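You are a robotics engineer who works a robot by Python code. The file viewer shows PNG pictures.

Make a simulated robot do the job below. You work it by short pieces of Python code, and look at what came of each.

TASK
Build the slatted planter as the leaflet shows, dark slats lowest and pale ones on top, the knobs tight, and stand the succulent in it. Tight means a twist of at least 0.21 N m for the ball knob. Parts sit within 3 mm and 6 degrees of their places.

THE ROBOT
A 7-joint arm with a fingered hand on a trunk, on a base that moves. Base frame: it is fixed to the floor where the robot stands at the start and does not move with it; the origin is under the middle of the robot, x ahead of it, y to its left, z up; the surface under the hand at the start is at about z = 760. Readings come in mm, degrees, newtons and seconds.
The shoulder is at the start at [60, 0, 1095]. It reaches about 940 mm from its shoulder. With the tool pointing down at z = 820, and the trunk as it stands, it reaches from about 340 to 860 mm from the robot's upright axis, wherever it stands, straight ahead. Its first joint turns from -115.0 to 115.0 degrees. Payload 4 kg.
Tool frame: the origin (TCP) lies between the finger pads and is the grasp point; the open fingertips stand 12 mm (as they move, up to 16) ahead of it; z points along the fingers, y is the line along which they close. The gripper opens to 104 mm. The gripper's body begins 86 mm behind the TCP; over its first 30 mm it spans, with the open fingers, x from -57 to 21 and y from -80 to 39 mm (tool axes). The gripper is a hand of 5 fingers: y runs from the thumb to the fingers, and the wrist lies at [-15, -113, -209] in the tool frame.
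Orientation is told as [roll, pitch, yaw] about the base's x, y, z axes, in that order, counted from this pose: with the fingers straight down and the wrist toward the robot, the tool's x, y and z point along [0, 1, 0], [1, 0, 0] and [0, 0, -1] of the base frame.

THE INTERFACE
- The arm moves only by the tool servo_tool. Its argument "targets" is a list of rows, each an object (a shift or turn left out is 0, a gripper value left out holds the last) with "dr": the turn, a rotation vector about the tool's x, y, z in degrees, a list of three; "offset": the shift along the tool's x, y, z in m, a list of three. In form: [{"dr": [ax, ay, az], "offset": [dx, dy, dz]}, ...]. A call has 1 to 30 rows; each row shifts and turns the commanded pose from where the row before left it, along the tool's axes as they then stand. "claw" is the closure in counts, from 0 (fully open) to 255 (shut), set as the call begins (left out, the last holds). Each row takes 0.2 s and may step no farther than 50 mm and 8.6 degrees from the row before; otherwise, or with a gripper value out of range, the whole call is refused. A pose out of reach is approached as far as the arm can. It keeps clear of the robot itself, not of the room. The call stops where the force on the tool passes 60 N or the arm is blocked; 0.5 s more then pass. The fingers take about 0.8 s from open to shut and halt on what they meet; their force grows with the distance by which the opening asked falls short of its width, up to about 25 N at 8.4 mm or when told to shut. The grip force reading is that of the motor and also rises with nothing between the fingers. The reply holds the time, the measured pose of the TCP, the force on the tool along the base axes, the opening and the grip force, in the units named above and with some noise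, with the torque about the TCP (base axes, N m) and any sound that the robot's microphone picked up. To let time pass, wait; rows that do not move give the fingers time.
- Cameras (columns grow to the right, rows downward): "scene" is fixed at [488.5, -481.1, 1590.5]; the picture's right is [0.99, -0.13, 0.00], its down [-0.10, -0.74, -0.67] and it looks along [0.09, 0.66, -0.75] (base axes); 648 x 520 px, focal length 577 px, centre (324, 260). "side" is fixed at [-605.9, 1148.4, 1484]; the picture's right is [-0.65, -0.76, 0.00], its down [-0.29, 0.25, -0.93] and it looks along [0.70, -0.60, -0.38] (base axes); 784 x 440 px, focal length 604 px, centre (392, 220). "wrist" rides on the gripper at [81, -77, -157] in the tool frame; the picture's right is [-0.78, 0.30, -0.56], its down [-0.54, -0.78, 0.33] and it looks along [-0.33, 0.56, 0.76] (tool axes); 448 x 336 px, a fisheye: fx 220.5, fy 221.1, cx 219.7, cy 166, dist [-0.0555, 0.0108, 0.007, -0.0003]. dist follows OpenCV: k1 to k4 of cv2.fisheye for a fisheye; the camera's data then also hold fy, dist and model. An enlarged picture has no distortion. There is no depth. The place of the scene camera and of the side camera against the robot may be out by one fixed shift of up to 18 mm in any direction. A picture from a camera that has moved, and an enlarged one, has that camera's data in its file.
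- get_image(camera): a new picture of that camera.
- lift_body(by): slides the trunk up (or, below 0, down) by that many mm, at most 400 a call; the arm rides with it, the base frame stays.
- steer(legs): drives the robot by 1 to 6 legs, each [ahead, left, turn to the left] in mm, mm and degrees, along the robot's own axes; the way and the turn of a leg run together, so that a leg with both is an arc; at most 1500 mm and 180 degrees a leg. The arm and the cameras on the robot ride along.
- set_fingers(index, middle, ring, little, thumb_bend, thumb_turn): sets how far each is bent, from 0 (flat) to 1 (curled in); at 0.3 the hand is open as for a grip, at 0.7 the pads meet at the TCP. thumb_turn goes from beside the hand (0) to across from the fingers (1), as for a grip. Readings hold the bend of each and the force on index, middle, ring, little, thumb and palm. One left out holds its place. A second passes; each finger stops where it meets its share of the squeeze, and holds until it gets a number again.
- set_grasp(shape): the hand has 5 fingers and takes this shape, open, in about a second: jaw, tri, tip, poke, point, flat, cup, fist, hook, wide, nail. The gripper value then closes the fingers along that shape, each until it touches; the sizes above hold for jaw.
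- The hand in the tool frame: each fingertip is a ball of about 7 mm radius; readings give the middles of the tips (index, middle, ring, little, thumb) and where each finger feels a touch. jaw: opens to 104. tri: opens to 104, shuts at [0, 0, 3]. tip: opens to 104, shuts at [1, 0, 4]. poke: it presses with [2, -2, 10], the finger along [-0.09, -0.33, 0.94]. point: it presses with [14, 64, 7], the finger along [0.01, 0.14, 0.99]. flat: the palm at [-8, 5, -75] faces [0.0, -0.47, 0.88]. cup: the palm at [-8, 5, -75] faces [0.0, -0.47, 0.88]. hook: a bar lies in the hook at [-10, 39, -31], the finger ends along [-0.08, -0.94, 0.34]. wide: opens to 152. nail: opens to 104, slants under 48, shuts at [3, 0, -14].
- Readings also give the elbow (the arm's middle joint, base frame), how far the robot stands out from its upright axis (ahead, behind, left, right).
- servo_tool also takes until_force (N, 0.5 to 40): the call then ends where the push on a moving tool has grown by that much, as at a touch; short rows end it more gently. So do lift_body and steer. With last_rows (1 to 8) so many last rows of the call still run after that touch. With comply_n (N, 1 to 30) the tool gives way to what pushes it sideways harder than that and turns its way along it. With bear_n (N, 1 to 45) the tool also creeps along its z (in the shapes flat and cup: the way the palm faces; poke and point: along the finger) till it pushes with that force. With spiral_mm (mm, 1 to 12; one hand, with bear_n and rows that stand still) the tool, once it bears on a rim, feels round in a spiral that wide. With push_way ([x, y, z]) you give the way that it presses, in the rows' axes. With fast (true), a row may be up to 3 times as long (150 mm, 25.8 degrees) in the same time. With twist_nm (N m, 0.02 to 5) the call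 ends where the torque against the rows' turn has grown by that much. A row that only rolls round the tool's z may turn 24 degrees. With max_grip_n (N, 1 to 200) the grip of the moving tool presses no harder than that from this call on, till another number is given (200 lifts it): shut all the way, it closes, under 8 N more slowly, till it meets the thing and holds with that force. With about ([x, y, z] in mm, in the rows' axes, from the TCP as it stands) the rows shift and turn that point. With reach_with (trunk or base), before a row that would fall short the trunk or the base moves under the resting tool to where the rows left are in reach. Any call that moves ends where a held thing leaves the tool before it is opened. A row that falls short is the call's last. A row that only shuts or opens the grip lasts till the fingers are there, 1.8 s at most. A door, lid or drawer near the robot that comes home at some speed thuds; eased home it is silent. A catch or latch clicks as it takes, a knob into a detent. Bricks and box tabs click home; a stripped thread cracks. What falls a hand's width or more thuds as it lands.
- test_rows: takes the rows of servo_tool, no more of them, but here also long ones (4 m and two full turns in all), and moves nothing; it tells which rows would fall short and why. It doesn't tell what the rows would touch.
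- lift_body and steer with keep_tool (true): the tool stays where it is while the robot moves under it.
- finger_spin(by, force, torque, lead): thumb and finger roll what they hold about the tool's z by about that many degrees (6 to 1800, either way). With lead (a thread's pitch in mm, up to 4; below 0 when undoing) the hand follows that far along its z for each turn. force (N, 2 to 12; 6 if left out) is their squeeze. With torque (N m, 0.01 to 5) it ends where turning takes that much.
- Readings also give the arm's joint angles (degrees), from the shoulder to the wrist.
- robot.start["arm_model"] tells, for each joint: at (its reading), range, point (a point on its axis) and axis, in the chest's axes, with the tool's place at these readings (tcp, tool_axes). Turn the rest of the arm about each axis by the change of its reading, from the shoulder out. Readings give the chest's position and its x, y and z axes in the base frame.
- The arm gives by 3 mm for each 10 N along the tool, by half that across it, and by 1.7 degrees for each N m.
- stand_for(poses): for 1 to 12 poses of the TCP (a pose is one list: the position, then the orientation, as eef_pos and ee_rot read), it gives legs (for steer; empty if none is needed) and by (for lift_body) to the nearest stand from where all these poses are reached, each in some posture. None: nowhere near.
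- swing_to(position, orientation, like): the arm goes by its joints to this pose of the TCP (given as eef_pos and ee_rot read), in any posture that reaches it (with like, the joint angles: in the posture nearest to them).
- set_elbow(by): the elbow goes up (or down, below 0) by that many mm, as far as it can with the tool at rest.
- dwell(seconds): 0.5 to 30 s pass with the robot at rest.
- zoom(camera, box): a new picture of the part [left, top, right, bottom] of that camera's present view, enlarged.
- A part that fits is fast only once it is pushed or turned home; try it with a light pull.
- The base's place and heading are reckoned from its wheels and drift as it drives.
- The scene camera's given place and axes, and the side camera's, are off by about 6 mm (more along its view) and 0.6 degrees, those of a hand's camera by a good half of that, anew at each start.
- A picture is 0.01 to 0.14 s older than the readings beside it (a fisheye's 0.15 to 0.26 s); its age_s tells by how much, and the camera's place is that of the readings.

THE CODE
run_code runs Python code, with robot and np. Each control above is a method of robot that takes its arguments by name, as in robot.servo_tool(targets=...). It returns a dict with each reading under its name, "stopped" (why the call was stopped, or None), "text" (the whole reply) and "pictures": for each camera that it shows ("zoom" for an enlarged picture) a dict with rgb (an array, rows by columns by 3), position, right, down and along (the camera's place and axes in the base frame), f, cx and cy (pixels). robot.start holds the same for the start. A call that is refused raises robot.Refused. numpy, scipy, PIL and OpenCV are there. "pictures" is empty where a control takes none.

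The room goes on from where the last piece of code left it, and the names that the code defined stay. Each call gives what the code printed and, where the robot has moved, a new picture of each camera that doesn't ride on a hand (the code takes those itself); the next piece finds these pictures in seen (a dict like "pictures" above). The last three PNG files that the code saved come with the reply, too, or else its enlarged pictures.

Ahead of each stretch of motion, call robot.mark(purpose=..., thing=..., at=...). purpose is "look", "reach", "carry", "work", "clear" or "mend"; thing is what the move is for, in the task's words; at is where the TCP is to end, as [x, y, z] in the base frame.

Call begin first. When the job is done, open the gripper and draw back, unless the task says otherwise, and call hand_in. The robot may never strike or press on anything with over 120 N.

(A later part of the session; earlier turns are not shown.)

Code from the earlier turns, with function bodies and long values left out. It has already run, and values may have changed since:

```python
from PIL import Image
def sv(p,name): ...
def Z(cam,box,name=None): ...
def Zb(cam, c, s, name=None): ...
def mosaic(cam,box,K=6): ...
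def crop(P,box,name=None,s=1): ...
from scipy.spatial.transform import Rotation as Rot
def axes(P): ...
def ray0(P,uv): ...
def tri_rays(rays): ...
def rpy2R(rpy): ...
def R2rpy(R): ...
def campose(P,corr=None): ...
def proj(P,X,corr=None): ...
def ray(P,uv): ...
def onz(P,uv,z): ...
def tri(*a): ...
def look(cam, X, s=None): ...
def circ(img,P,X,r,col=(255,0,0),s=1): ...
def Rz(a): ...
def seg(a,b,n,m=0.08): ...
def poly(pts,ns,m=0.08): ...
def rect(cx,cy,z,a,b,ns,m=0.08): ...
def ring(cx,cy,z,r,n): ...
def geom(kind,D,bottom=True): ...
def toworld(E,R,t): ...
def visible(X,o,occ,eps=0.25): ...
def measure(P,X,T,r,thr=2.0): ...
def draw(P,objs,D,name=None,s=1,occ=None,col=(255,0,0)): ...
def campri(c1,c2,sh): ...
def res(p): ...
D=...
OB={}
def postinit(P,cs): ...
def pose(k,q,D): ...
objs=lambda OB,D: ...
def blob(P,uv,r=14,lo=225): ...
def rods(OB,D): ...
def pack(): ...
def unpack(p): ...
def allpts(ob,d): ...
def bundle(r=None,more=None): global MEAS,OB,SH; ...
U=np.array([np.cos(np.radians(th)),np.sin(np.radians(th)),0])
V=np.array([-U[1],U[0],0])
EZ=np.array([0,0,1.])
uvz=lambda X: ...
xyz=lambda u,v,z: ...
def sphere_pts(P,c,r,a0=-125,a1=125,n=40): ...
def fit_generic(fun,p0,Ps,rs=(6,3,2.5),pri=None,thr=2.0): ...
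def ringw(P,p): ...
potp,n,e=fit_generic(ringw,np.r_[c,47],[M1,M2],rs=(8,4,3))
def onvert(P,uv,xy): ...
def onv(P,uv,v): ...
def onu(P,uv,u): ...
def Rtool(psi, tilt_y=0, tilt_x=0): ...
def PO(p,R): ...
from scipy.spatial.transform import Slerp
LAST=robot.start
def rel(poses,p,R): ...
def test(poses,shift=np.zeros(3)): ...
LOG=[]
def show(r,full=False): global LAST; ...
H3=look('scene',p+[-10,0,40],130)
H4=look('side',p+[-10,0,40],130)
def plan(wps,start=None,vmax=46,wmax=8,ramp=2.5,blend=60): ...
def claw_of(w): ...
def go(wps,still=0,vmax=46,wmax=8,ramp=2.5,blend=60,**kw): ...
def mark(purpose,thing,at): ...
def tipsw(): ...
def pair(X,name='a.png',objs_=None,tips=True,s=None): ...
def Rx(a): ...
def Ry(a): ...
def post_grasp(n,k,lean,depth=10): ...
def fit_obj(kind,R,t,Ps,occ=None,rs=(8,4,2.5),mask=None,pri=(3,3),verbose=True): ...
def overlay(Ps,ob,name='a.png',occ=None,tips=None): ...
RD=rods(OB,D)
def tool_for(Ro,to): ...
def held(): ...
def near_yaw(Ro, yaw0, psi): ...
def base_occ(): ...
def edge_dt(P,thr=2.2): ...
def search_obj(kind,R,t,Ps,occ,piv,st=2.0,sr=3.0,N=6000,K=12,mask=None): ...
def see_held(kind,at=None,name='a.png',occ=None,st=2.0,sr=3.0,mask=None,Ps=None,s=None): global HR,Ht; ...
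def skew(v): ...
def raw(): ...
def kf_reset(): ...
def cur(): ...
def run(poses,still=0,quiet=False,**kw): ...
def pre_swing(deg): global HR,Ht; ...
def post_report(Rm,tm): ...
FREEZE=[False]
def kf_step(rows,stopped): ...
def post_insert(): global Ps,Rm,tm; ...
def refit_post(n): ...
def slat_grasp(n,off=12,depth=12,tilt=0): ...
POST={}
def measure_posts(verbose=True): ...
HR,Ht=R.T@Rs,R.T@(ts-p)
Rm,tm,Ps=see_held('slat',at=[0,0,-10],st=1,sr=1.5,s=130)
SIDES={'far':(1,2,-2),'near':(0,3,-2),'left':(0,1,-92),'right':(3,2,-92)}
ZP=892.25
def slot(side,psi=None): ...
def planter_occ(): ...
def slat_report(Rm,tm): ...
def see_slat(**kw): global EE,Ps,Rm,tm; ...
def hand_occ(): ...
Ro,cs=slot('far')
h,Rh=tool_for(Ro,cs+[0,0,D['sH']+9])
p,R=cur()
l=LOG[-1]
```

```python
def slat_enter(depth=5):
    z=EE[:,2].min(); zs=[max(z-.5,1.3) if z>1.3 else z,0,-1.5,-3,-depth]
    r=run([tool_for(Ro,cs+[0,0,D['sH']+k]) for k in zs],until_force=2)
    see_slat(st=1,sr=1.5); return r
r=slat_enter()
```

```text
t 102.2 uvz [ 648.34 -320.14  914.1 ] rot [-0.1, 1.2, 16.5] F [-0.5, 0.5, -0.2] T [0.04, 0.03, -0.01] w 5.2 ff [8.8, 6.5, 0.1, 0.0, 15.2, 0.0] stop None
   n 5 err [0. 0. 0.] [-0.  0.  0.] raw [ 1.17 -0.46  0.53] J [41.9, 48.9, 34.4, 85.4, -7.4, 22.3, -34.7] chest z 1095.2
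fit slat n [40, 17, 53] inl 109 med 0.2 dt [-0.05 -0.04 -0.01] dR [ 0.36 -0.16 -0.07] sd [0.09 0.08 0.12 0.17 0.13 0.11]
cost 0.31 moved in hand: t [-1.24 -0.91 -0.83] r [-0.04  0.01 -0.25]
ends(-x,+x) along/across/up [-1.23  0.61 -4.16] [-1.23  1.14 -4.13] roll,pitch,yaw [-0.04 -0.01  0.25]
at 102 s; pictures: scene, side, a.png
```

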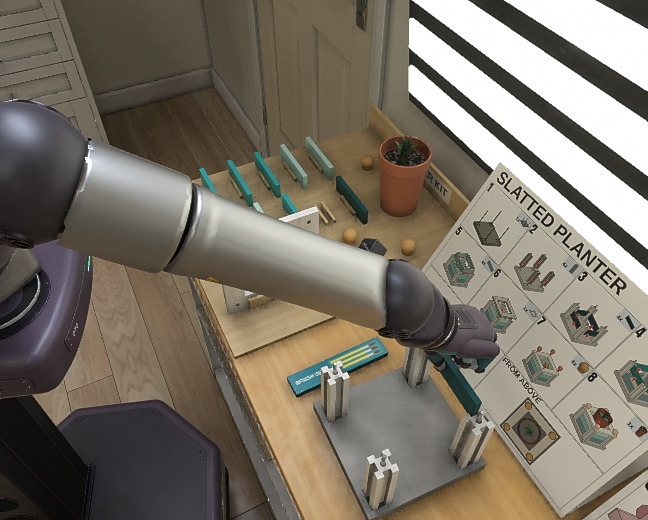

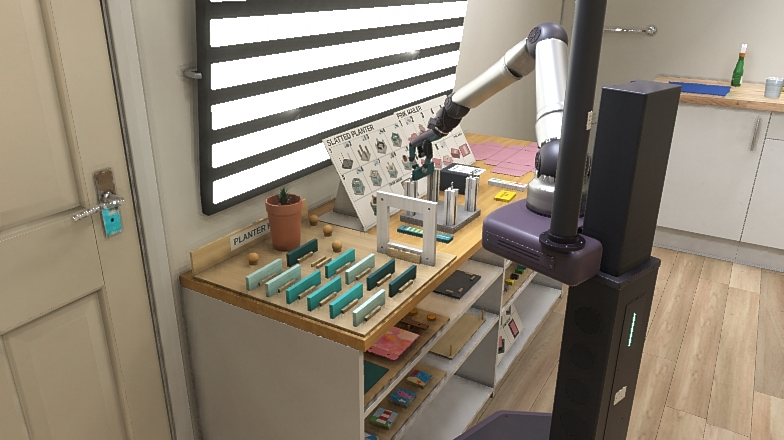

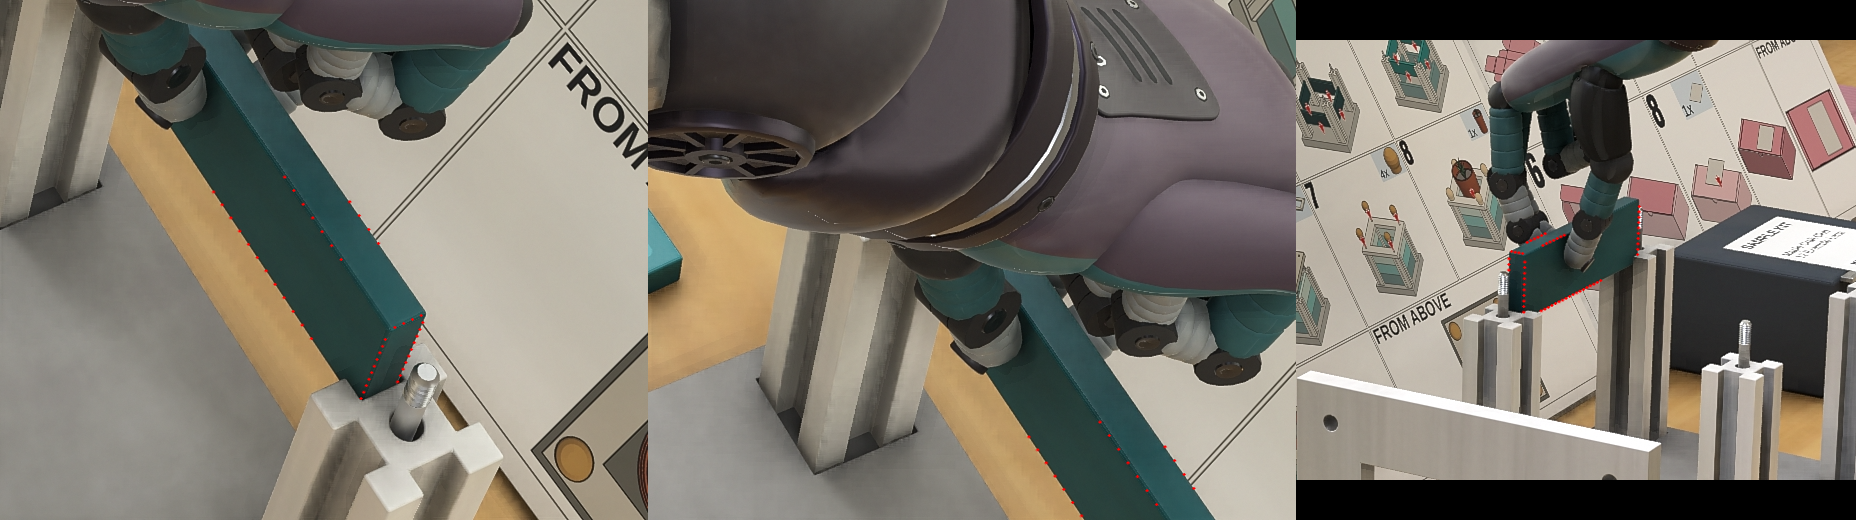

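```python
def slat_down(layer):
    zb=784.0+layer*35.7
    go([tool_for(Ro,np.r_[cs[:2],zb+D['sH']+4])],vmax=22)
    p,R=cur(); r=run([(p+[0,0,-z],R) for z in(2.5,4.5,6.5,8.5,10.5)],until_force=3)
    Ro_,to=held(); print('bottom by reckoning',to[2]-D['sH']-zb); return r
r=slat_down(0)
see_slat(st=1,sr=1); print(LAST['fingertips'])
```

```text
t 104.4 uvz [ 650.98 -317.66  813.3 ] rot [-0.1, 1.4, 15.8] F [0.4, -1.7, -0.2] T [-0.01, -0.02, -0.04] w 4.4 ff [8.5, 6.3, 0.1, 0.0, 15.6, 0.0] stop None
   n 8 err [0. 0. 0.] [-0.  0. -0.] raw [ 2.31  1.29 -0.16] J [39.2, 60.1, 30.8, 84.7, -9.6, 12.0, -36.3] chest z 1095.2
t 105.7 uvz [ 650.44 -317.37  811.7 ] rot [0.0, 1.4, 15.9] F [-1.2, -2.9, 1.0] T [-0.01, 0.02, -0.1] w 4.3 ff [8.7, 6.5, 0.1, 0.1, 15.8, 0.0] stop stopped in row 4: the force on the tool changed by as much as was asked; the commanded pose now lies on the row's line, as far along as the tool got
   n 5 err [0.81 0.64 8.7 ] [ 0.08  0.   -0.01] raw [1.71 1.39 8.74] J [39.1, 60.5, 30.7, 84.5, -9.6, 11.9, -36.3] chest z 1095.2
bottom by reckoning 2.1839735167649224
fit slat n [15, 13, 14] inl 42 med 0.14 dt [ 1.45 -2.15 -1.47] dR [0.7  0.6  0.49] sd [1.02 2.2  0.7  1.67 0.64 0.76]
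cost 0.15 moved in hand: t [-1.81  1.17  2.74] r [ 2.26  1.96 -1.46]
ends(-x,+x) along/across/up [  -0.12   -2.06 -111.  ] [  -0.23    0.78 -106.56] roll,pitch,yaw [ 2.23 -2.1   1.39]
[[9.2, 8.1, 4.5], [-8.4, 8.9, 3.5], [-24.7, -4.9, -66.1], [-37.5, -4.8, -70.2], [0.4, -9.9, 2.8]]
at 106 s; pictures: scene, side, a.png
```

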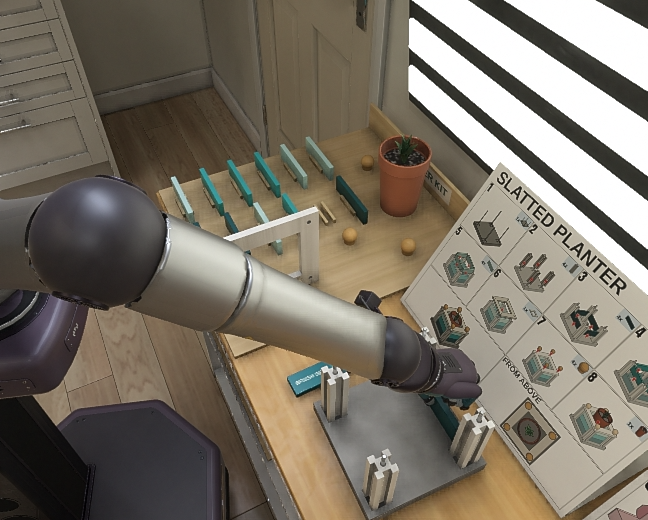

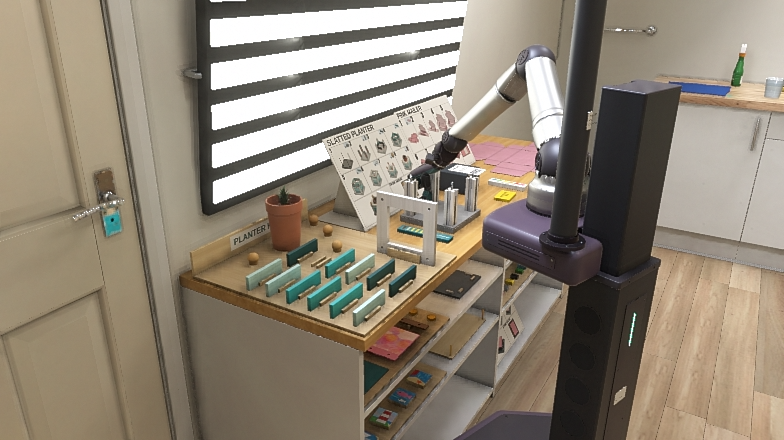

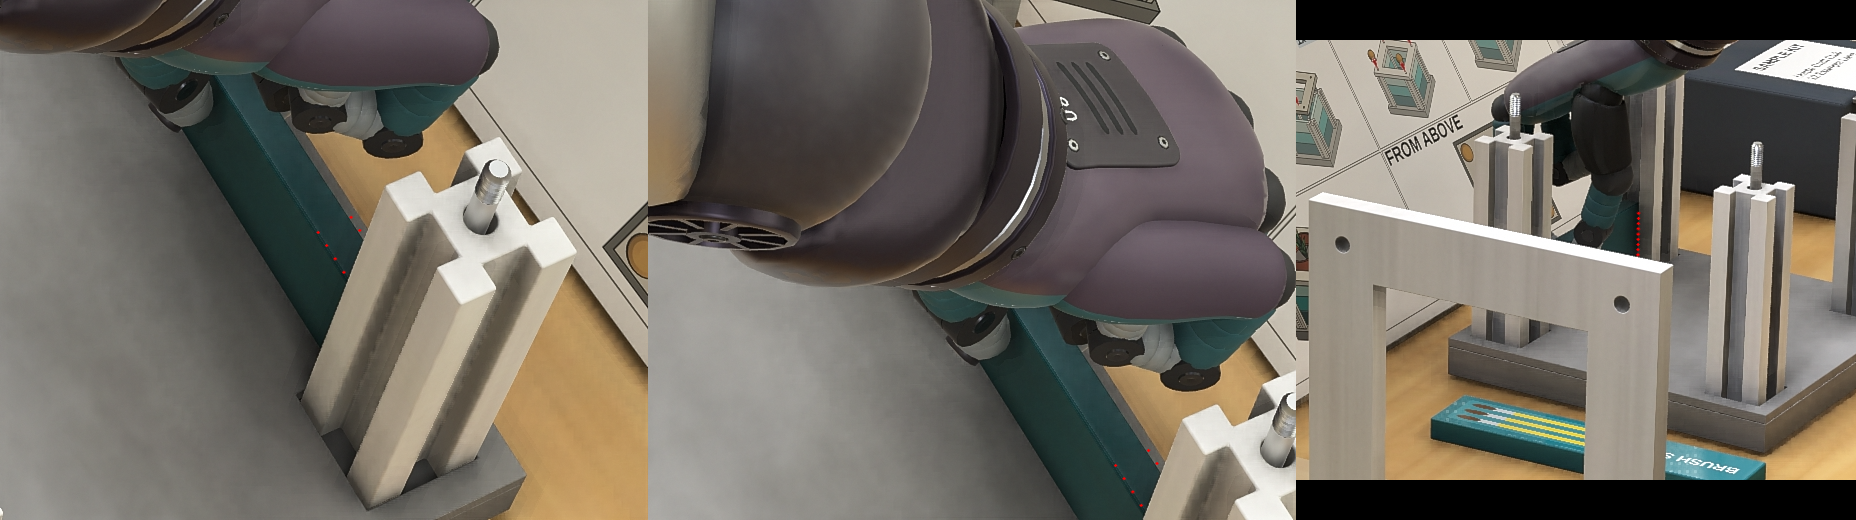

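```python
pH_,RH_=np.array([522.2,521.1,990.2]),rpy2R([-0.1,0,-0.1])
def toolpt(P,uv,x):
    o,d=ray(P,np.array(uv)/2); ol,dl=RH_.T@(o-pH_),RH_.T@d; return ol+dl*(x-ol[0])/dl[0]
for n,uv,x in[('lPIP',(808,632),-52),('lDIP',(701,635),-48),('lMCP',(808,432),-48),('rMCP',(855,378),-30),('mMCP',(878,318),-11),('rPIP',(858,635),-37),('mPIP',(897,600),-19),('iPIP',(935,515),2),('tIP',(432,648),-8),('tMCP',(465,465),3),('heel',(400,312),-40),('flange low',(265,237),-25)]:
    print(n,toolpt(H3,uv,x))
for n,a,b in[('iPIP',(940,512),(612,398)),('iMCP',(860,275),(605,200)),('tMCP',(465,465),(855,428)),('lMCP',(808,432),(918,170))]:
    X,e=tri((H3,np.array(a)/2),(H4,np.array(b)/2)); print(n,RH_.T@(X-pH_),e[0])
# pot outline
def potfun(P,p):
    o,A=campose(P); d=np.r_[p[:2],0]-np.r_[o[:2],0]; d/=np.linalg.norm(d); e=np.cross(d,EZ); X=[];T=[]
    for s in(-1,1):
        for z in np.linspace(785,872,20): X.append(np.r_[p[:2],z]+s*e*(p[2]+(z-770)*p[3])); T.append(EZ)
        for z in np.linspace(885,904,8): X.append(np.r_[p[:2],z]+s*e*p[4]); T.append(EZ)
    return np.array(X),np.array(T)
Pp=[look(c,np.r_[potp[:2],840],None if c=='side' else 125) for c in('scene','side')]
pp,n,e=fit_generic(potfun,[potp[0],potp[1],37,.08,49.3],Pp,rs=(8,4,3)); print(pp,n,e)
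```

```text
lPIP [-52.    17.3  -44.09]
lDIP [-48.    -2.07 -42.67]
lMCP [-48.    19.86 -80.8 ]
rMCP [-30.    29.75 -80.88]
mMCP [-11.    35.61 -82.12]
rPIP [-37.    27.16 -34.09]
mPIP [-19.    35.81 -30.3 ]
iPIP [  2.    45.17 -35.35]
tIP [ -8.   -52.12 -20.74]
tMCP [  3.   -42.25 -51.33]
heel [ -40.    -49.66 -103.93]
flange low [ -25.    -71.92 -111.61]
iPIP [  3.62  45.9  -34.26] 0.7446520273646536
iMCP [  9.47  33.1  -78.39] 1.7617476158465823
tMCP [  2.6  -42.22 -51.59] 0.04555560541488116
lMCP [-47.21  18.41 -77.44] 3.0060875434598664
[766.96 371.01  37.92   0.08  49.82] 110 0.2769437506559791
at 106 s; pictures: 276_zoom.png, 277_zoom.png
```

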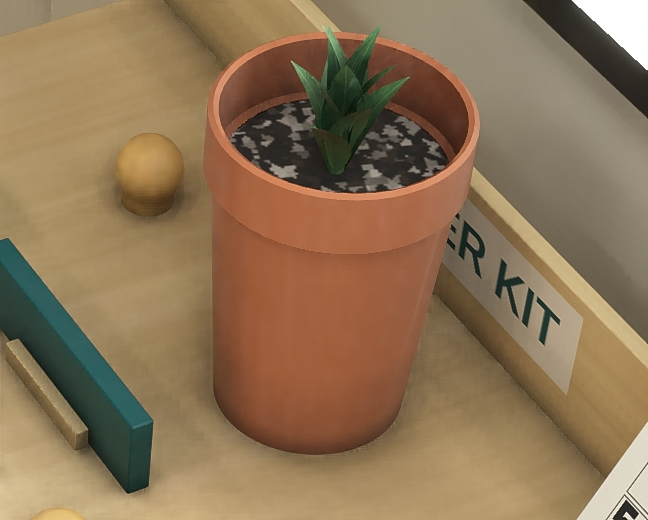

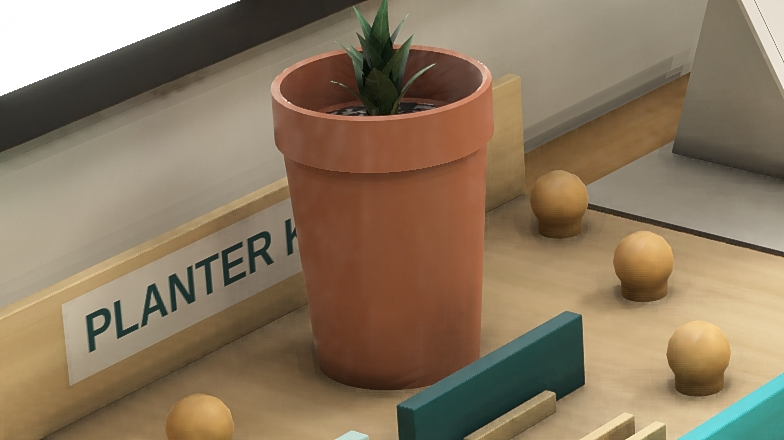

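```python
POFF=np.array([1.8,0.3,0])
def release_and_reach(n,thing,off=12,side_shift=0):
    FREEZE[0]=False
    p,R=cur(); g,Rg=slat_grasp(n,off); g=g+POFF; gu=uvz(g); pu=uvz(p)
    mark('clear',LASTTHING[0],np.r_[p[:2],955])
    run([],still=1,claw=claw_of(27))
    mark('reach',thing,g); LASTTHING[0]=thing
    def on(v): return pu[0]+(gu[0]-pu[0])*(v-pu[1])/(gu[1]-pu[1])
    zc=985 if on(0)<690 else 965
    sl=Slerp([0,1],Rot.from_matrix([R,Rg]))
    wp=[(np.r_[p[:2],962],R,28),(xyz(on(-70),-70,zc),sl(.62).as_matrix(),70),(xyz(on(75)+side_shift,75 if gu[1]>200 else 95,zc-8),sl(.92).as_matrix(),60),(g+xyz(side_shift,0,80),Rg,45)]
    if side_shift: wp.append((g+xyz(side_shift*.5,0,28),Rg,10))
    wp.append((g,Rg))
    return wp
def grip_slat(n):
    global HR,Ht
    if np.linalg.norm(LAST['wrist_force'])>3 or max(LAST['finger forces'])>1.5 or LAST['stopped']: print('CONTACT before grip'); return False
    run([],still=1,claw=255,max_grip_n=16); print(LAST['fingertips'])
    Rs,ts=pose('slat',OB[n][1],D); p,R=cur(); t=R.T@(ts-p)
    HR=Rx(-.7)@np.diag([1,-1,-1.]); Ht=np.array([t[0]+.3,-0.9,t[2]-.6]); print('Ht',Ht,t)
    return 2<LAST['width']<9
def carry_slat(side,layer,thing,psi=None,side_shift=0):
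    global Ro,cs
    Ro,cs=slot(side,psi); h,Rh=tool_for(Ro,cs+[0,0,D['sH']+6]); p,R=cur(); pu,hu=uvz(p),uvz(h)
    mark('carry',thing,tool_for(Ro,np.r_[cs[:2],784+35.7*(layer+1)])[0])
    def on(v): return pu[0]+(hu[0]-pu[0])*(v-pu[1])/(hu[1]-pu[1])
    sl=Slerp([0,1],Rot.from_matrix([R,Rh])); zc=1000
    wp=[(p+xyz(side_shift,0,75),R,35),(xyz(on(110)+2*side_shift,min(110,pu[1]-15),zc),sl(.12).as_matrix(),45),(xyz(on(-110),-110,zc),sl(.62).as_matrix(),70),(h+[0,0,55],Rh,24),(h,Rh)]
    pl=plan(wp)
    # room of the slat over the frame and the rods
    E=geom('slat',D)[0][:,:3]; mf=mr=1e9; prev=cur()
    for q,Q in pl:
        for s in(.33,.66,1):
            qq=prev[0]+(q-prev[0])*s; X=np.array([uvz(x) for x in (E@HR.T+Ht)@(Q if s>.5 else prev[1]).T+qq])
            if 'frame' in OB: mf=min(mf,np.linalg.norm(np.maximum(0,np.maximum([434,-7,770]-X,X-[610,6,946])),axis=1).min())
            for r_ in RD: u=uvz(r_); mr=min(mr,(np.hypot(np.hypot(X[:,0]-u[0],X[:,1]-u[1]),np.maximum(0,X[:,2]-u[2]))-3).min())
        prev=(q,Q)
    print('room: frame',round(mf,1),'rods',round(mr,1)); assert mf>15 and mr>4.5
    run(pl,still=1); FREEZE[0]=True; see_slat()
def ok_ends(a=.55,c=.6): return np.abs(EE[:,0]).max()<a and np.abs(EE[:,1]).max()<c
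def seat_slat(layer):
    for k in range(3):
        big=max(np.abs(EE[:,:2]).max(),0)
        if big<1.3 and EE[:,2].min()<4.5: break
        go([tool_for(Ro,cs+[0,0,D['sH']+2.8])],vmax=4,wmax=1.2); see_slat(st=1,sr=1)
    r=slat_enter()
    if r['stopped'] or EE[:,2].max()>-2.5 or abs(EE[0,2]-EE[1,2])>1.5 or np.abs(EE[:,:2]).max()>2: print('NOT IN'); return False
    slat_down(layer); return True
LASTTHING=['dark slat']
wp=release_and_reach('t5','dark slat',20,-8)
for q,Q in plan(wp): print(uvz(q),end=' ')
go(wp[:-1]); go(wp[-1:],vmax=16)
g=wp[-1][0]; Ps=pair(g+[0,0,35],objs_=objs({'t5':OB['t5']},D))
```

```text
t 107.2 uvz [ 650.58 -316.68  809.7 ] rot [0.0, 1.4, 15.9] F [0.6, -0.4, 0.0] T [0.01, -0.01, -0.01] w 25.5 ff [0.0, 0.0, 0.0, 0.0, 0.0, 0.0] stop None
[ 649.35 -317.8   820.54] [ 649.35 -317.8   846.98] [ 649.35 -317.8   889.25] [ 649.35 -317.8   934.21] [ 655.44 -290.91  962.32] [ 665.37 -247.06  962.86] [ 675.3  -203.22  963.39] [ 685.23 -159.37  963.92] [ 695.03 -115.5   964.33] [703.91 -71.43 963.98] [711.74 -27.18 962.77] [718.61  17.21 960.77] [725.51  61.38 956.65] [733.48 102.26 940.35] [741.91 134.48 910.46] [749.57 158.12 873.23] [753.7  162.71 831.88] [756.96 162.71 805.8 ] [758.19 162.71 797.19] t 112.2 uvz [755.28 163.34 824.9 ] rot [-0.5, 0.1, 18.7] F [-1.0, 0.5, -0.2] T [0.0, 0.03, 0.01] w 25.5 ff [0.0, 0.1, 0.0, 0.1, 0.0, 0.0] stop None
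   n 18 err [ 0.65  0.5  -0.59] [-0.17 -0.02 -0.08] raw [ 0.82  0.95 -0.29] J [-45.6, 56.9, -14.2, 80.9, -12.1, 8.5, 34.0] chest z 1095.5
t 113.6 uvz [759.14 163.81 796.  ] rot [-0.1, 0.0, 19.2] F [-0.9, -0.1, -0.6] T [0.03, 0.01, 0.0] w 25.5 ff [0.0, 0.1, 0.1, 0.0, 0.1, 0.0] stop None
   n 5 err [ 0.07  0.43 -0.51] [-0.03 -0.01  0.07] raw [ 0.54  1.35 -1.19] J [-45.2, 60.7, -14.0, 79.2, -11.8, 6.0, 34.1] chest z 1095.5
at 114 s; pictures: scene, side, a.png
```

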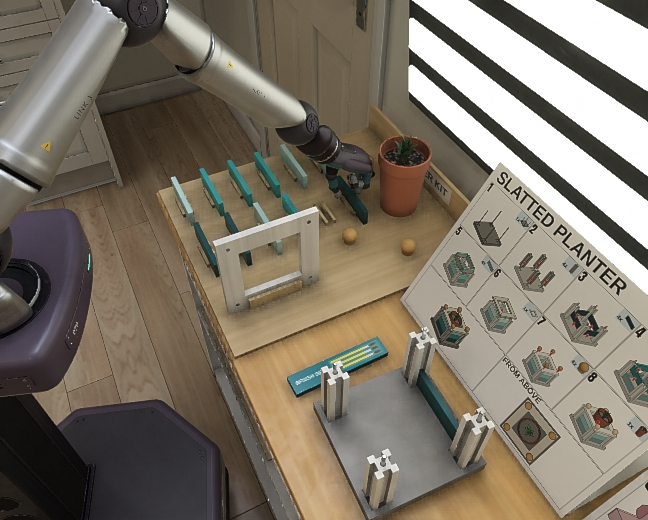

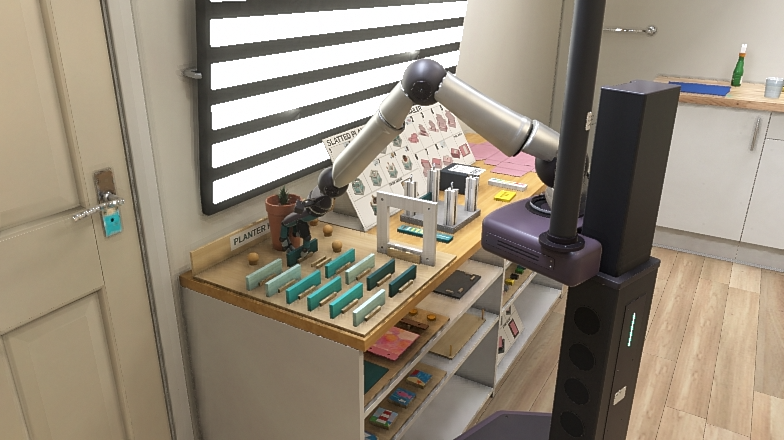

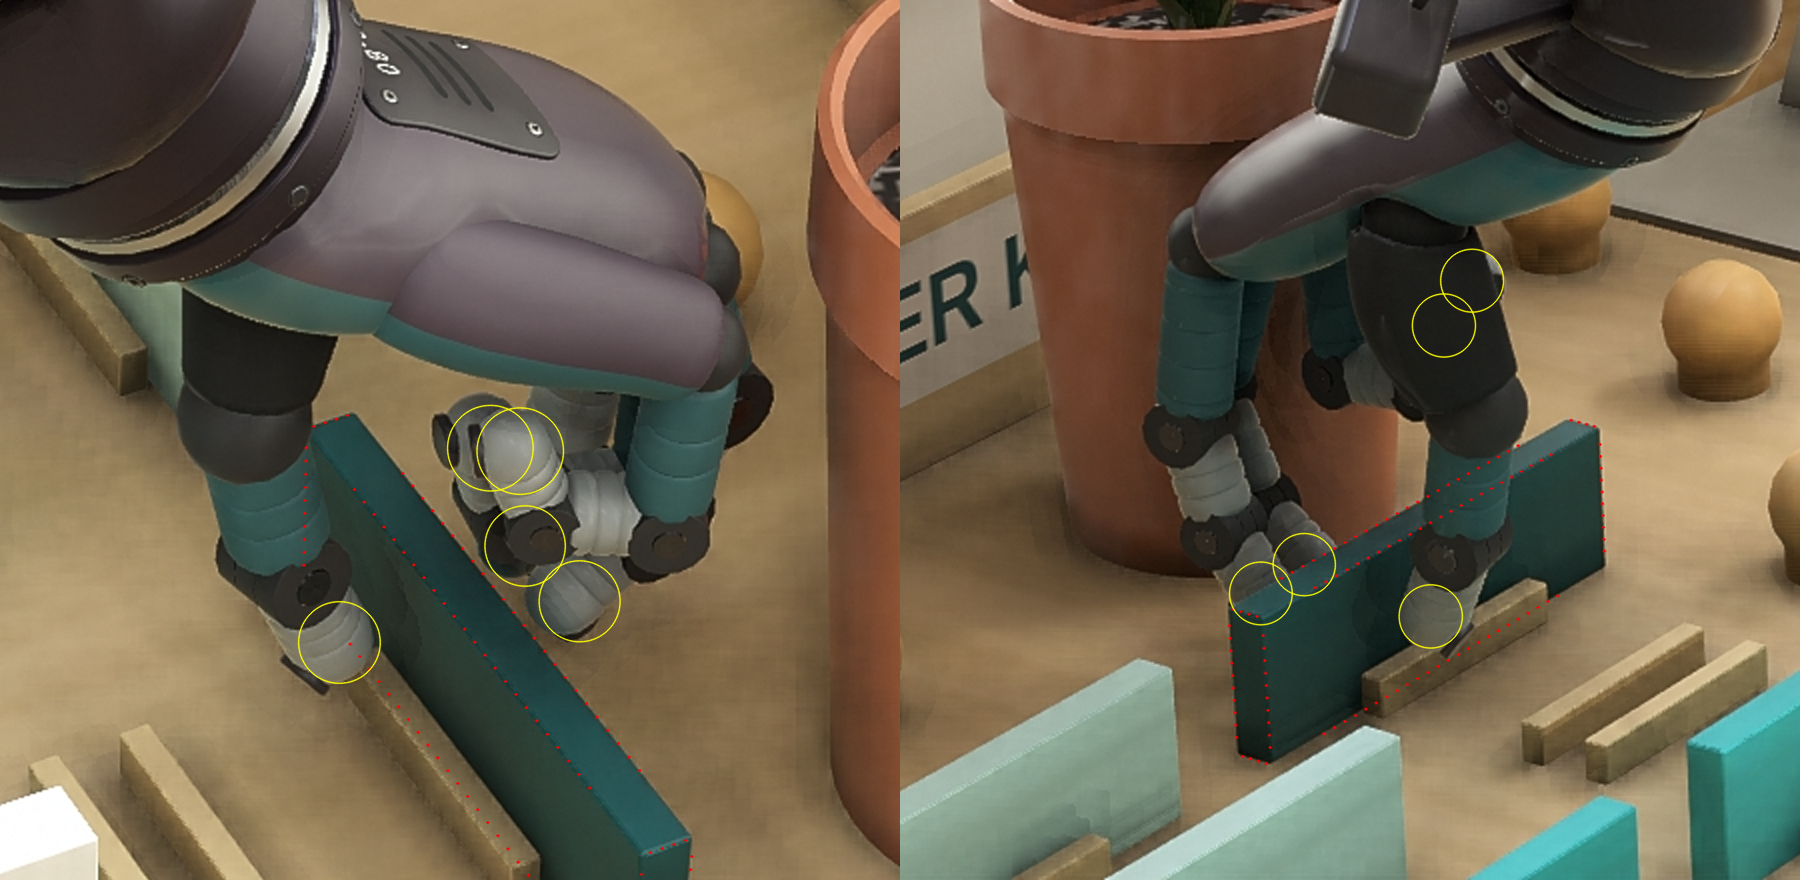

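```python
PLACED={}
def check_slat(side,layer):
    R_,c_=slot(side); t_=np.r_[c_[:2],784+35.65*(layer+1)]
    oc=planter_occ()+[(a,b,geom('slat',D)[1]) for k,(a,b) in PLACED.items() if k!=(side,layer)]
    Ps=[look('scene',t_+R_[:,0]*s-[0,0,10]) for s in(-25,25)]+[look('side',t_-[0,0,10])]
    R1,t1=fit_obj('slat',R_,t_,Ps,oc,rs=(5,3,2),pri=(1.2,1.5),verbose=False); PLACED[(side,layer)]=(R1,t1)
    print(side,layer,'off',(t1-t_)@R_,'rot',Rot.from_matrix(R_.T@R1).as_rotvec(degrees=True))
check_slat('far',0); measure_posts()
if grip_slat('t5'): carry_slat('near',0,'dark slat',side_shift=-8)
```

```text
far 0 off [ 0.79 -1.42 -0.4 ] rot [0.78 0.3  0.63]
A [0.44 0.34 0.09] [ 0.01 -0.01  0.67]
B [0.01 0.54 0.08] [ 0.02 -0.03 -0.  ]
C [ 0.42 -0.32  0.07] [-0.03  0.03 -0.54]
D [0.35 0.34 0.1 ] [ 0.02  0.01 -0.7 ]
t 115.0 uvz [759.05 163.85 795.6 ] rot [0.0, -0.1, 19.1] F [0.8, 0.0, 0.2] T [-0.01, -0.01, -0.03] w 1.9 ff [10.1, 5.9, 0.1, 0.1, 15.6, 0.0] stop None
[[10.7, 8.1, 4.4], [-9.1, 8.8, 3.5], [-24.8, -6.7, -58.1], [-35.9, -7.7, -65.0], [-0.7, -10.9, 2.8]]
Ht [-19.79  -0.9   -9.9 ] [-20.09  -2.03  -9.3 ]
at 115 s; pictures: scene, side, 292_zoom.png, 293_zoom.png, 294_zoom.png
```

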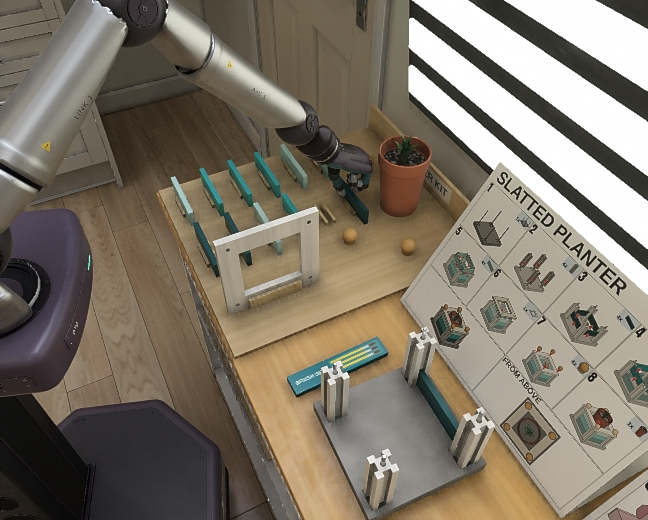

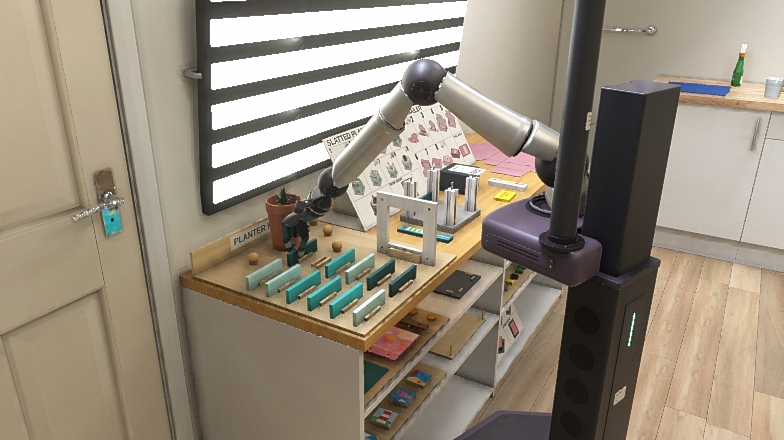

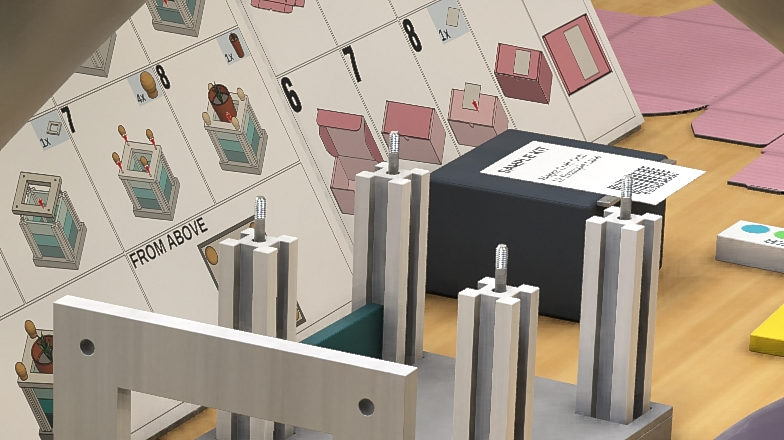

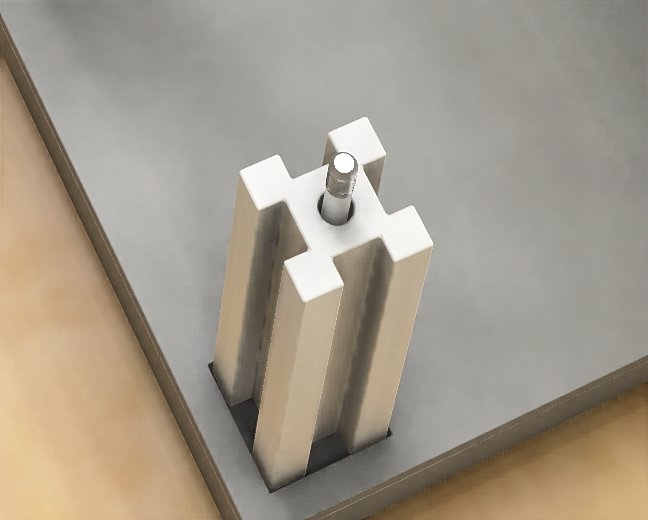

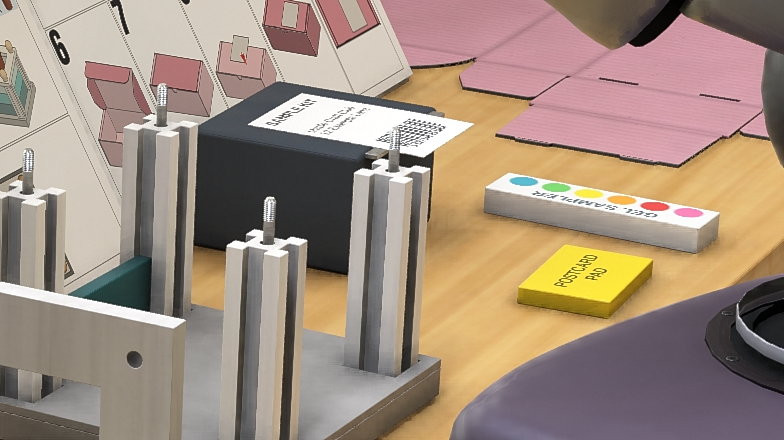

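```python
def grip_slat(n):
    global HR,Ht
    if np.linalg.norm(LAST['wrist_force'])>3 or max(LAST['finger forces'])>1.5 or LAST['stopped']: print('CONTACT before grip'); return False
    run([],still=1,claw=255,max_grip_n=16); f=np.array(LAST['fingertips']); print(f[[0,1,4]].tolist())
    Rs,ts=pose('slat',OB[n][1],D); p,R=cur(); t=R.T@(ts-p)
    HR=Rx(-.7)@np.diag([1,-1,-1.]); Ht=np.array([t[0]+.3,-0.9,t[2]-.6])
    return 16<f[:2,1].mean()-f[4,1]<24 and min(np.array(LAST['finger forces'])[[0,1,4]])>2
carry_slat('near',0,'dark slat',side_shift=-8)
```

```text
room: frame 38.9 rods 6.5
t 120.0 uvz [ 510.09 -306.02  922.2 ] rot [0.0, 0.6, 16.7] F [-0.5, -0.4, -1.2] T [0.0, -0.02, 0.0] w 1.1 ff [9.8, 6.3, 0.0, 0.1, 16.1, 0.0] stop None
   n 19 err [-0.32 -0.65 -0.99] [ 0.03 -0.04  0.06] raw [-0.83 -1.26 -1.7 ] J [62.7, 36.7, 40.9, 109.4, 14.4, 16.6, -62.9] chest z 1095.3
fit slat n [50, 17, 58] inl 114 med 0.22 dt [ 0.07 -0.05  0.03] dR [0.16 0.36 0.14] sd [0.08 0.09 0.17 0.17 0.11 0.09]
cost 0.24 moved in hand: t [-0.45  0.8   0.96] r [ 1.67 -2.07 -1.38]
ends(-x,+x) along/across/up [-2.21 -0.87  6.18] [-2.32  2.24  1.97] roll,pitch,yaw [1.63 2.03 1.46]
at 120 s; pictures: scene, side, a.png
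```

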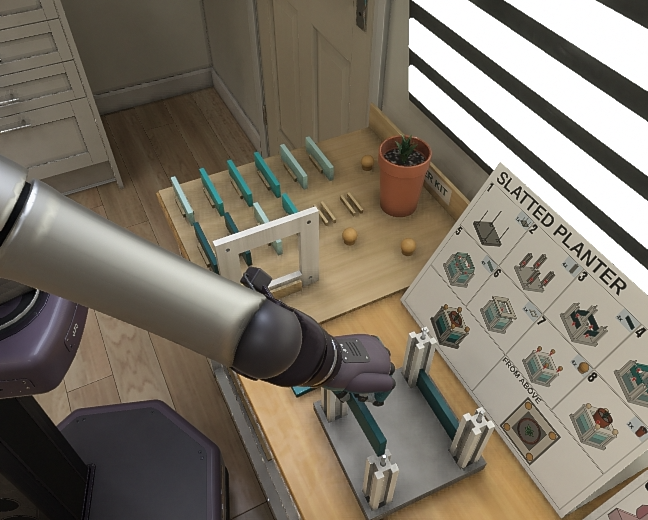

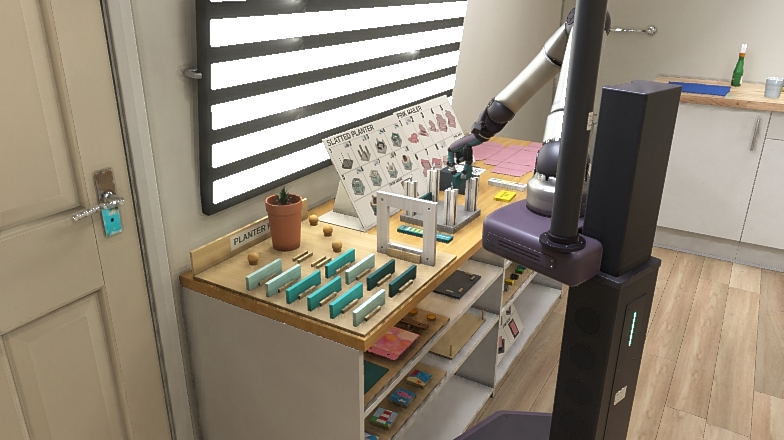

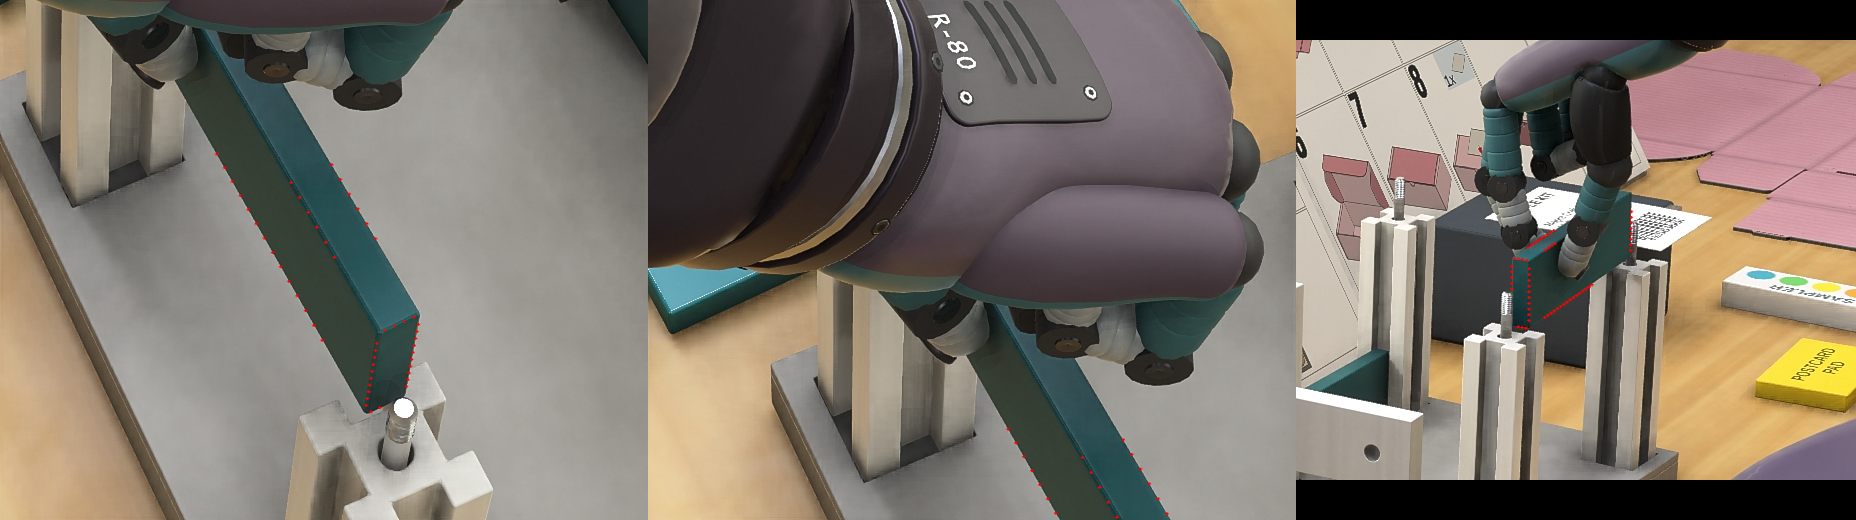

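```python
print(seat_slat(0))
```

```text
t 121.3 uvz [ 512.31 -304.14  921.7 ] rot [2.2, -0.6, 15.0] F [0.2, 0.4, -0.7] T [-0.01, -0.01, 0.01] w 1.1 ff [9.7, 6.6, 0.0, 0.0, 16.3, 0.0] stop None
   n 5 err [0. 0. 0.] [ 0.  0. -0.] raw [ 0.92  0.53 -0.71] J [64.7, 37.9, 42.7, 109.6, 15.9, 16.2, -62.9] chest z 1095.3
fit slat n [49, 16, 58] inl 118 med 0.29 dt [ 0.15 -0.01 -0.11] dR [-0.23  0.23 -0.03] sd [0.07 0.08 0.16 0.17 0.11 0.09]
cost 0.19 moved in hand: t [-0.05  0.92 -0.68] r [ 0.42 -0.73 -0.33]
ends(-x,+x) along/across/up [-0.54 -1.    4.25] [-0.55 -0.29  2.74] roll,pitch,yaw [0.43 0.73 0.33]
t 122.8 uvz [ 511.43 -304.26  912.5 ] rot [3.0, -1.3, 14.9] F [-0.5, -0.6, 0.0] T [-0.01, -0.02, -0.01] w 1.4 ff [8.8, 7.0, 0.1, 0.0, 16.0, 0.1] stop None
   n 5 err [0. 0. 0.] [ 0. -0. -0.] raw [ 0.86  0.14 -1.68] J [65.8, 39.9, 43.6, 109.7, 15.9, 15.2, -64.1] chest z 1095.3
fit slat n [42, 13, 49] inl 100 med 0.21 dt [ 0.23 -0.05 -0.04] dR [-0.34  0.19 -0.21] sd [0.08 0.1  0.15 0.17 0.12 0.1 ]
cost 0.22 moved in hand: t [-0.1   0.58  0.39] r [-0.1   0.21 -0.2 ]
ends(-x,+x) along/across/up [ 0.02 -0.87 -5.6 ] [ 0.02 -0.45 -5.17] roll,pitch,yaw [-0.12 -0.21  0.2 ]
t 124.6 uvz [ 511.27 -303.46  812.8 ] rot [2.6, -1.1, 14.5] F [1.3, -1.3, -0.1] T [-0.02, -0.01, 0.02] w 1.4 ff [8.8, 7.4, 0.0, 0.1, 15.7, 0.0] stop None
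   n 7 err [0. 0. 0.] [-0. -0.  0.] raw [ 0.99  0.92 -2.44] J [63.8, 55.7, 40.6, 109.0, 11.1, 2.6, -68.7] chest z 1095.3
t 125.9 uvz [ 510.2  -303.52  810.4 ] rot [2.6, -1.1, 14.5] F [-0.5, 0.9, 0.2] T [-0.04, -0.01, 0.02] w 1.5 ff [8.9, 7.7, 0.0, 0.1, 16.6, 0.1] stop stopped in row 4: the force on the tool changed by as much as was asked; the commanded pose now lies on the row's line, as far along as the tool got
   n 5 err [-0.    0.24  5.63] [-0.02  0.06 -0.01] raw [-0.01  0.52  5.66] J [63.6, 56.2, 40.5, 108.8, 10.9, 2.4, -68.7] chest z 1095.2
bottom by reckoning -0.8677846051203915
True
at 126 s; pictures: scene, side, a.png
```

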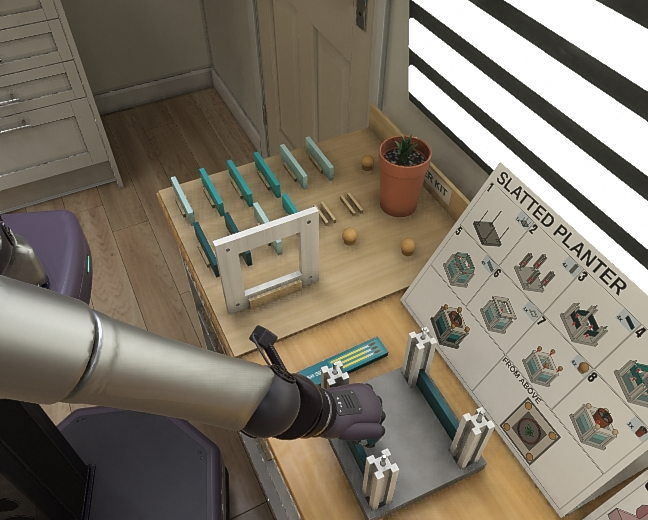

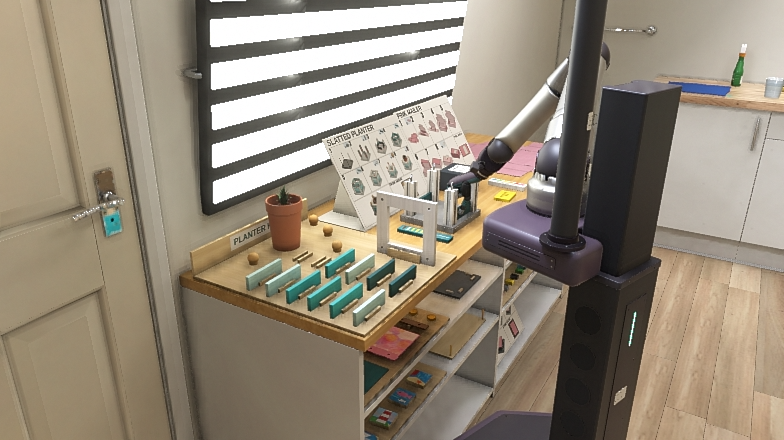

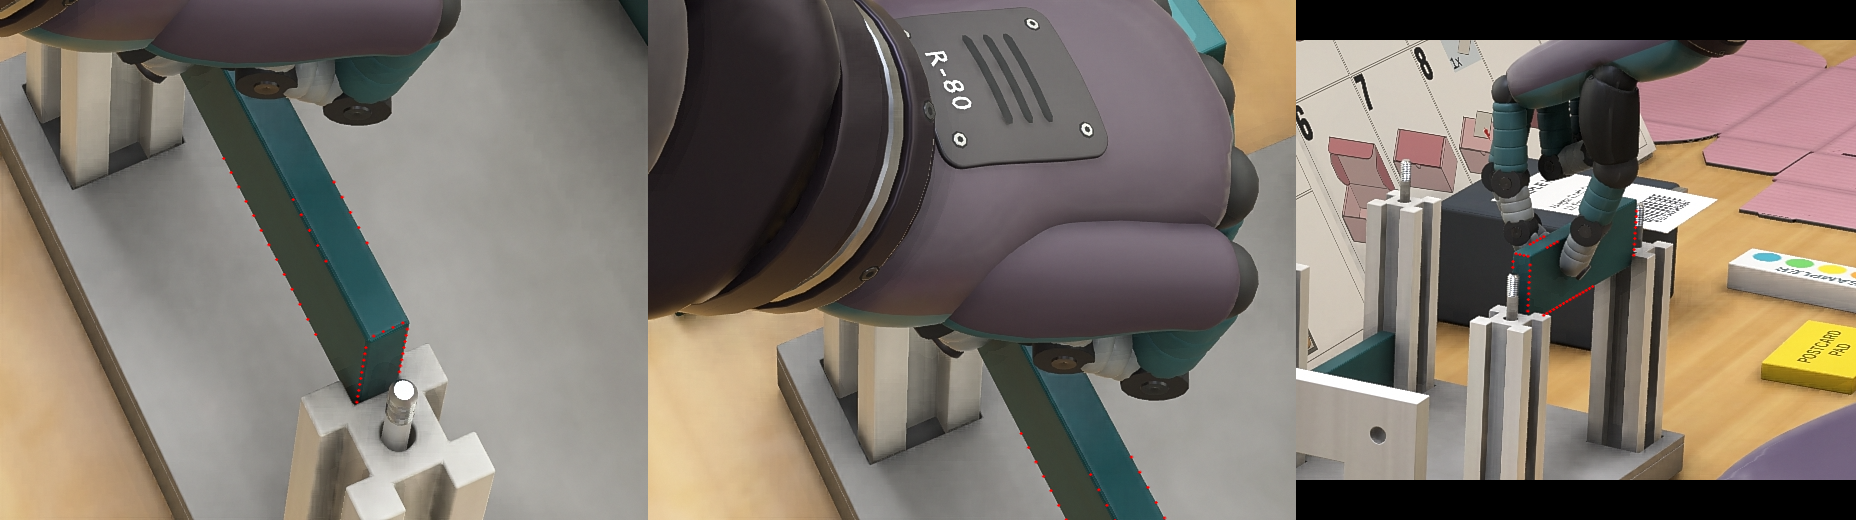

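```python
def chk(pl):
    t=test(pl[::2]+pl[-1:] if len(pl)>28 else pl)
    if not t.startswith('every row is in reach'): print(t); return False
    return True
def carry_slat(side,layer,thing,psi=None,side_shift=0):
    global Ro,cs
    Ro,cs=slot(side,psi); h,Rh=tool_for(Ro,cs+[0,0,D['sH']+9]); p,R=cur(); pu,hu=uvz(p),uvz(h)
    mark('carry',thing,tool_for(Ro,np.r_[cs[:2],784+35.7*(layer+1)])[0])
    def on(v): return pu[0]+(hu[0]-pu[0])*(v-pu[1])/(hu[1]-pu[1])
    sl=Slerp([0,1],Rot.from_matrix([R,Rh])); zc=1000
    wp=[(p+xyz(side_shift,0,75),R,35),(xyz(on(110)+2*side_shift,min(110,pu[1]-15),zc),sl(.2).as_matrix(),45),(xyz(on(-110),-110,zc),sl(.68).as_matrix(),70),(h+[0,0,52],Rh,24),(h,Rh)]
    pl=plan(wp); assert chk(pl)
    E=geom('slat',D)[0][:,:3]; mf=mr=1e9; prev=cur()
    for q,Q in pl:
        for s in(.33,.66,1):
            qq=prev[0]+(q-prev[0])*s; X=((E@HR.T+Ht)@(Q if s>.5 else prev[1]).T+qq)@np.array([U,V,EZ]).T
            if 'frame' in OB: mf=min(mf,np.linalg.norm(np.maximum(0,np.maximum([434,-7,770]-X,X-[610,6,946])),axis=1).min())
            for r_ in RD: u=uvz(r_); mr=min(mr,(np.hypot(np.hypot(X[:,0]-u[0],X[:,1]-u[1]),np.maximum(0,X[:,2]-u[2]))-3).min())
        prev=(q,Q)
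    print('room: frame',round(mf,1),'rods',round(mr,1)); assert mf>15 and mr>4.5
    run(pl,still=1); FREEZE[0]=True; see_slat()
def fetch(n,thing,prev,off=12):
    wp=release_and_reach(n,thing,off); pl=plan(wp,ramp=3); assert chk(pl); run(pl)
    check_slat(*prev); measure_posts()
    return grip_slat(n)
if fetch('t1','dark slat',('near',0)): carry_slat('left',0,'dark slat')
```

```text
t 127.5 uvz [ 510.42 -303.81  810.2 ] rot [2.6, -1.1, 14.5] F [0.8, 0.5, 0.8] T [-0.02, 0.0, 0.01] w 27.9 ff [0.0, 0.0, 0.0, 0.0, 0.0, 0.1] stop None
t 132.7 uvz [511.85 156.31 797.7 ] rot [0.0, -0.3, 18.8] F [1.1, 0.7, 1.0] T [-0.02, 0.02, -0.03] w 28.1 ff [0.1, 0.0, 0.0, 0.0, 0.1, 0.1] stop None
   n 19 err [0.44 0.77 0.33] [ 0.04 -0.1  -0.05] raw [0.58 1.5  0.51] J [-25.9, 46.6, 24.8, 126.6, -131.7, 40.3, 148.0] chest z 1095.8
near 0 off [ 1.03  0.06 -0.05] rot [0.87 0.26 0.14]
A [0.25 0.54 0.08] [ 0.07 -0.03 -0.2 ]
B [0.06 0.59 0.  ] [ 0.35 -0.3  -0.  ]
C [-0.13 -0.7   1.27] [ 0.32 -0.43 -0.54]
D [0.15 0.51 0.08] [ 0.05 -0.02  0.15]
t 134.3 uvz [511.95 156.28 797.6 ] rot [0.0, -0.3, 18.8] F [0.5, 0.7, 0.7] T [0.0, -0.02, 0.0] w 5.5 ff [7.8, 6.2, 0.0, 0.1, 13.8, 0.0] stop None
[[9.3, 7.2, 4.0], [-9.4, 8.3, 3.9], [0.0, -12.7, 1.6]]
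room: frame 25.7 rods 6.7
t 138.9 uvz [ 593.47 -258.3   929.7 ] rot [-0.2, 0.9, -73.2] F [-0.8, 0.1, -0.8] T [0.0, -0.01, 0.01] w 4.7 ff [7.5, 6.4, 0.0, 0.0, 14.0, 0.0] stop None
   n 18 err [-0.25  0.32  1.12] [0.04 0.09 0.1 ] raw [-0.61  0.49  1.97] J [-1.5, 36.6, 0.7, 95.7, -49.6, 49.3, 109.1] chest z 1095.3
fit slat n [38, 12, 95] inl 137 med 0.24 dt [-0.25  0.19  0.05] dR [ 0.18 -0.08  0.42] sd [0.09 0.12 0.07 0.15 0.12 0.18]
cost 0.23 moved in hand: t [-0.15 -2.35  0.13] r [ 1.99  0.35 -2.27]
ends(-x,+x) along/across/up [-0.08  1.51  9.69] [-0.18  6.44 10.42] roll,pitch,yaw [ 2.05 -0.3   2.36]
at 139 s; pictures: scene, side, a.png
```

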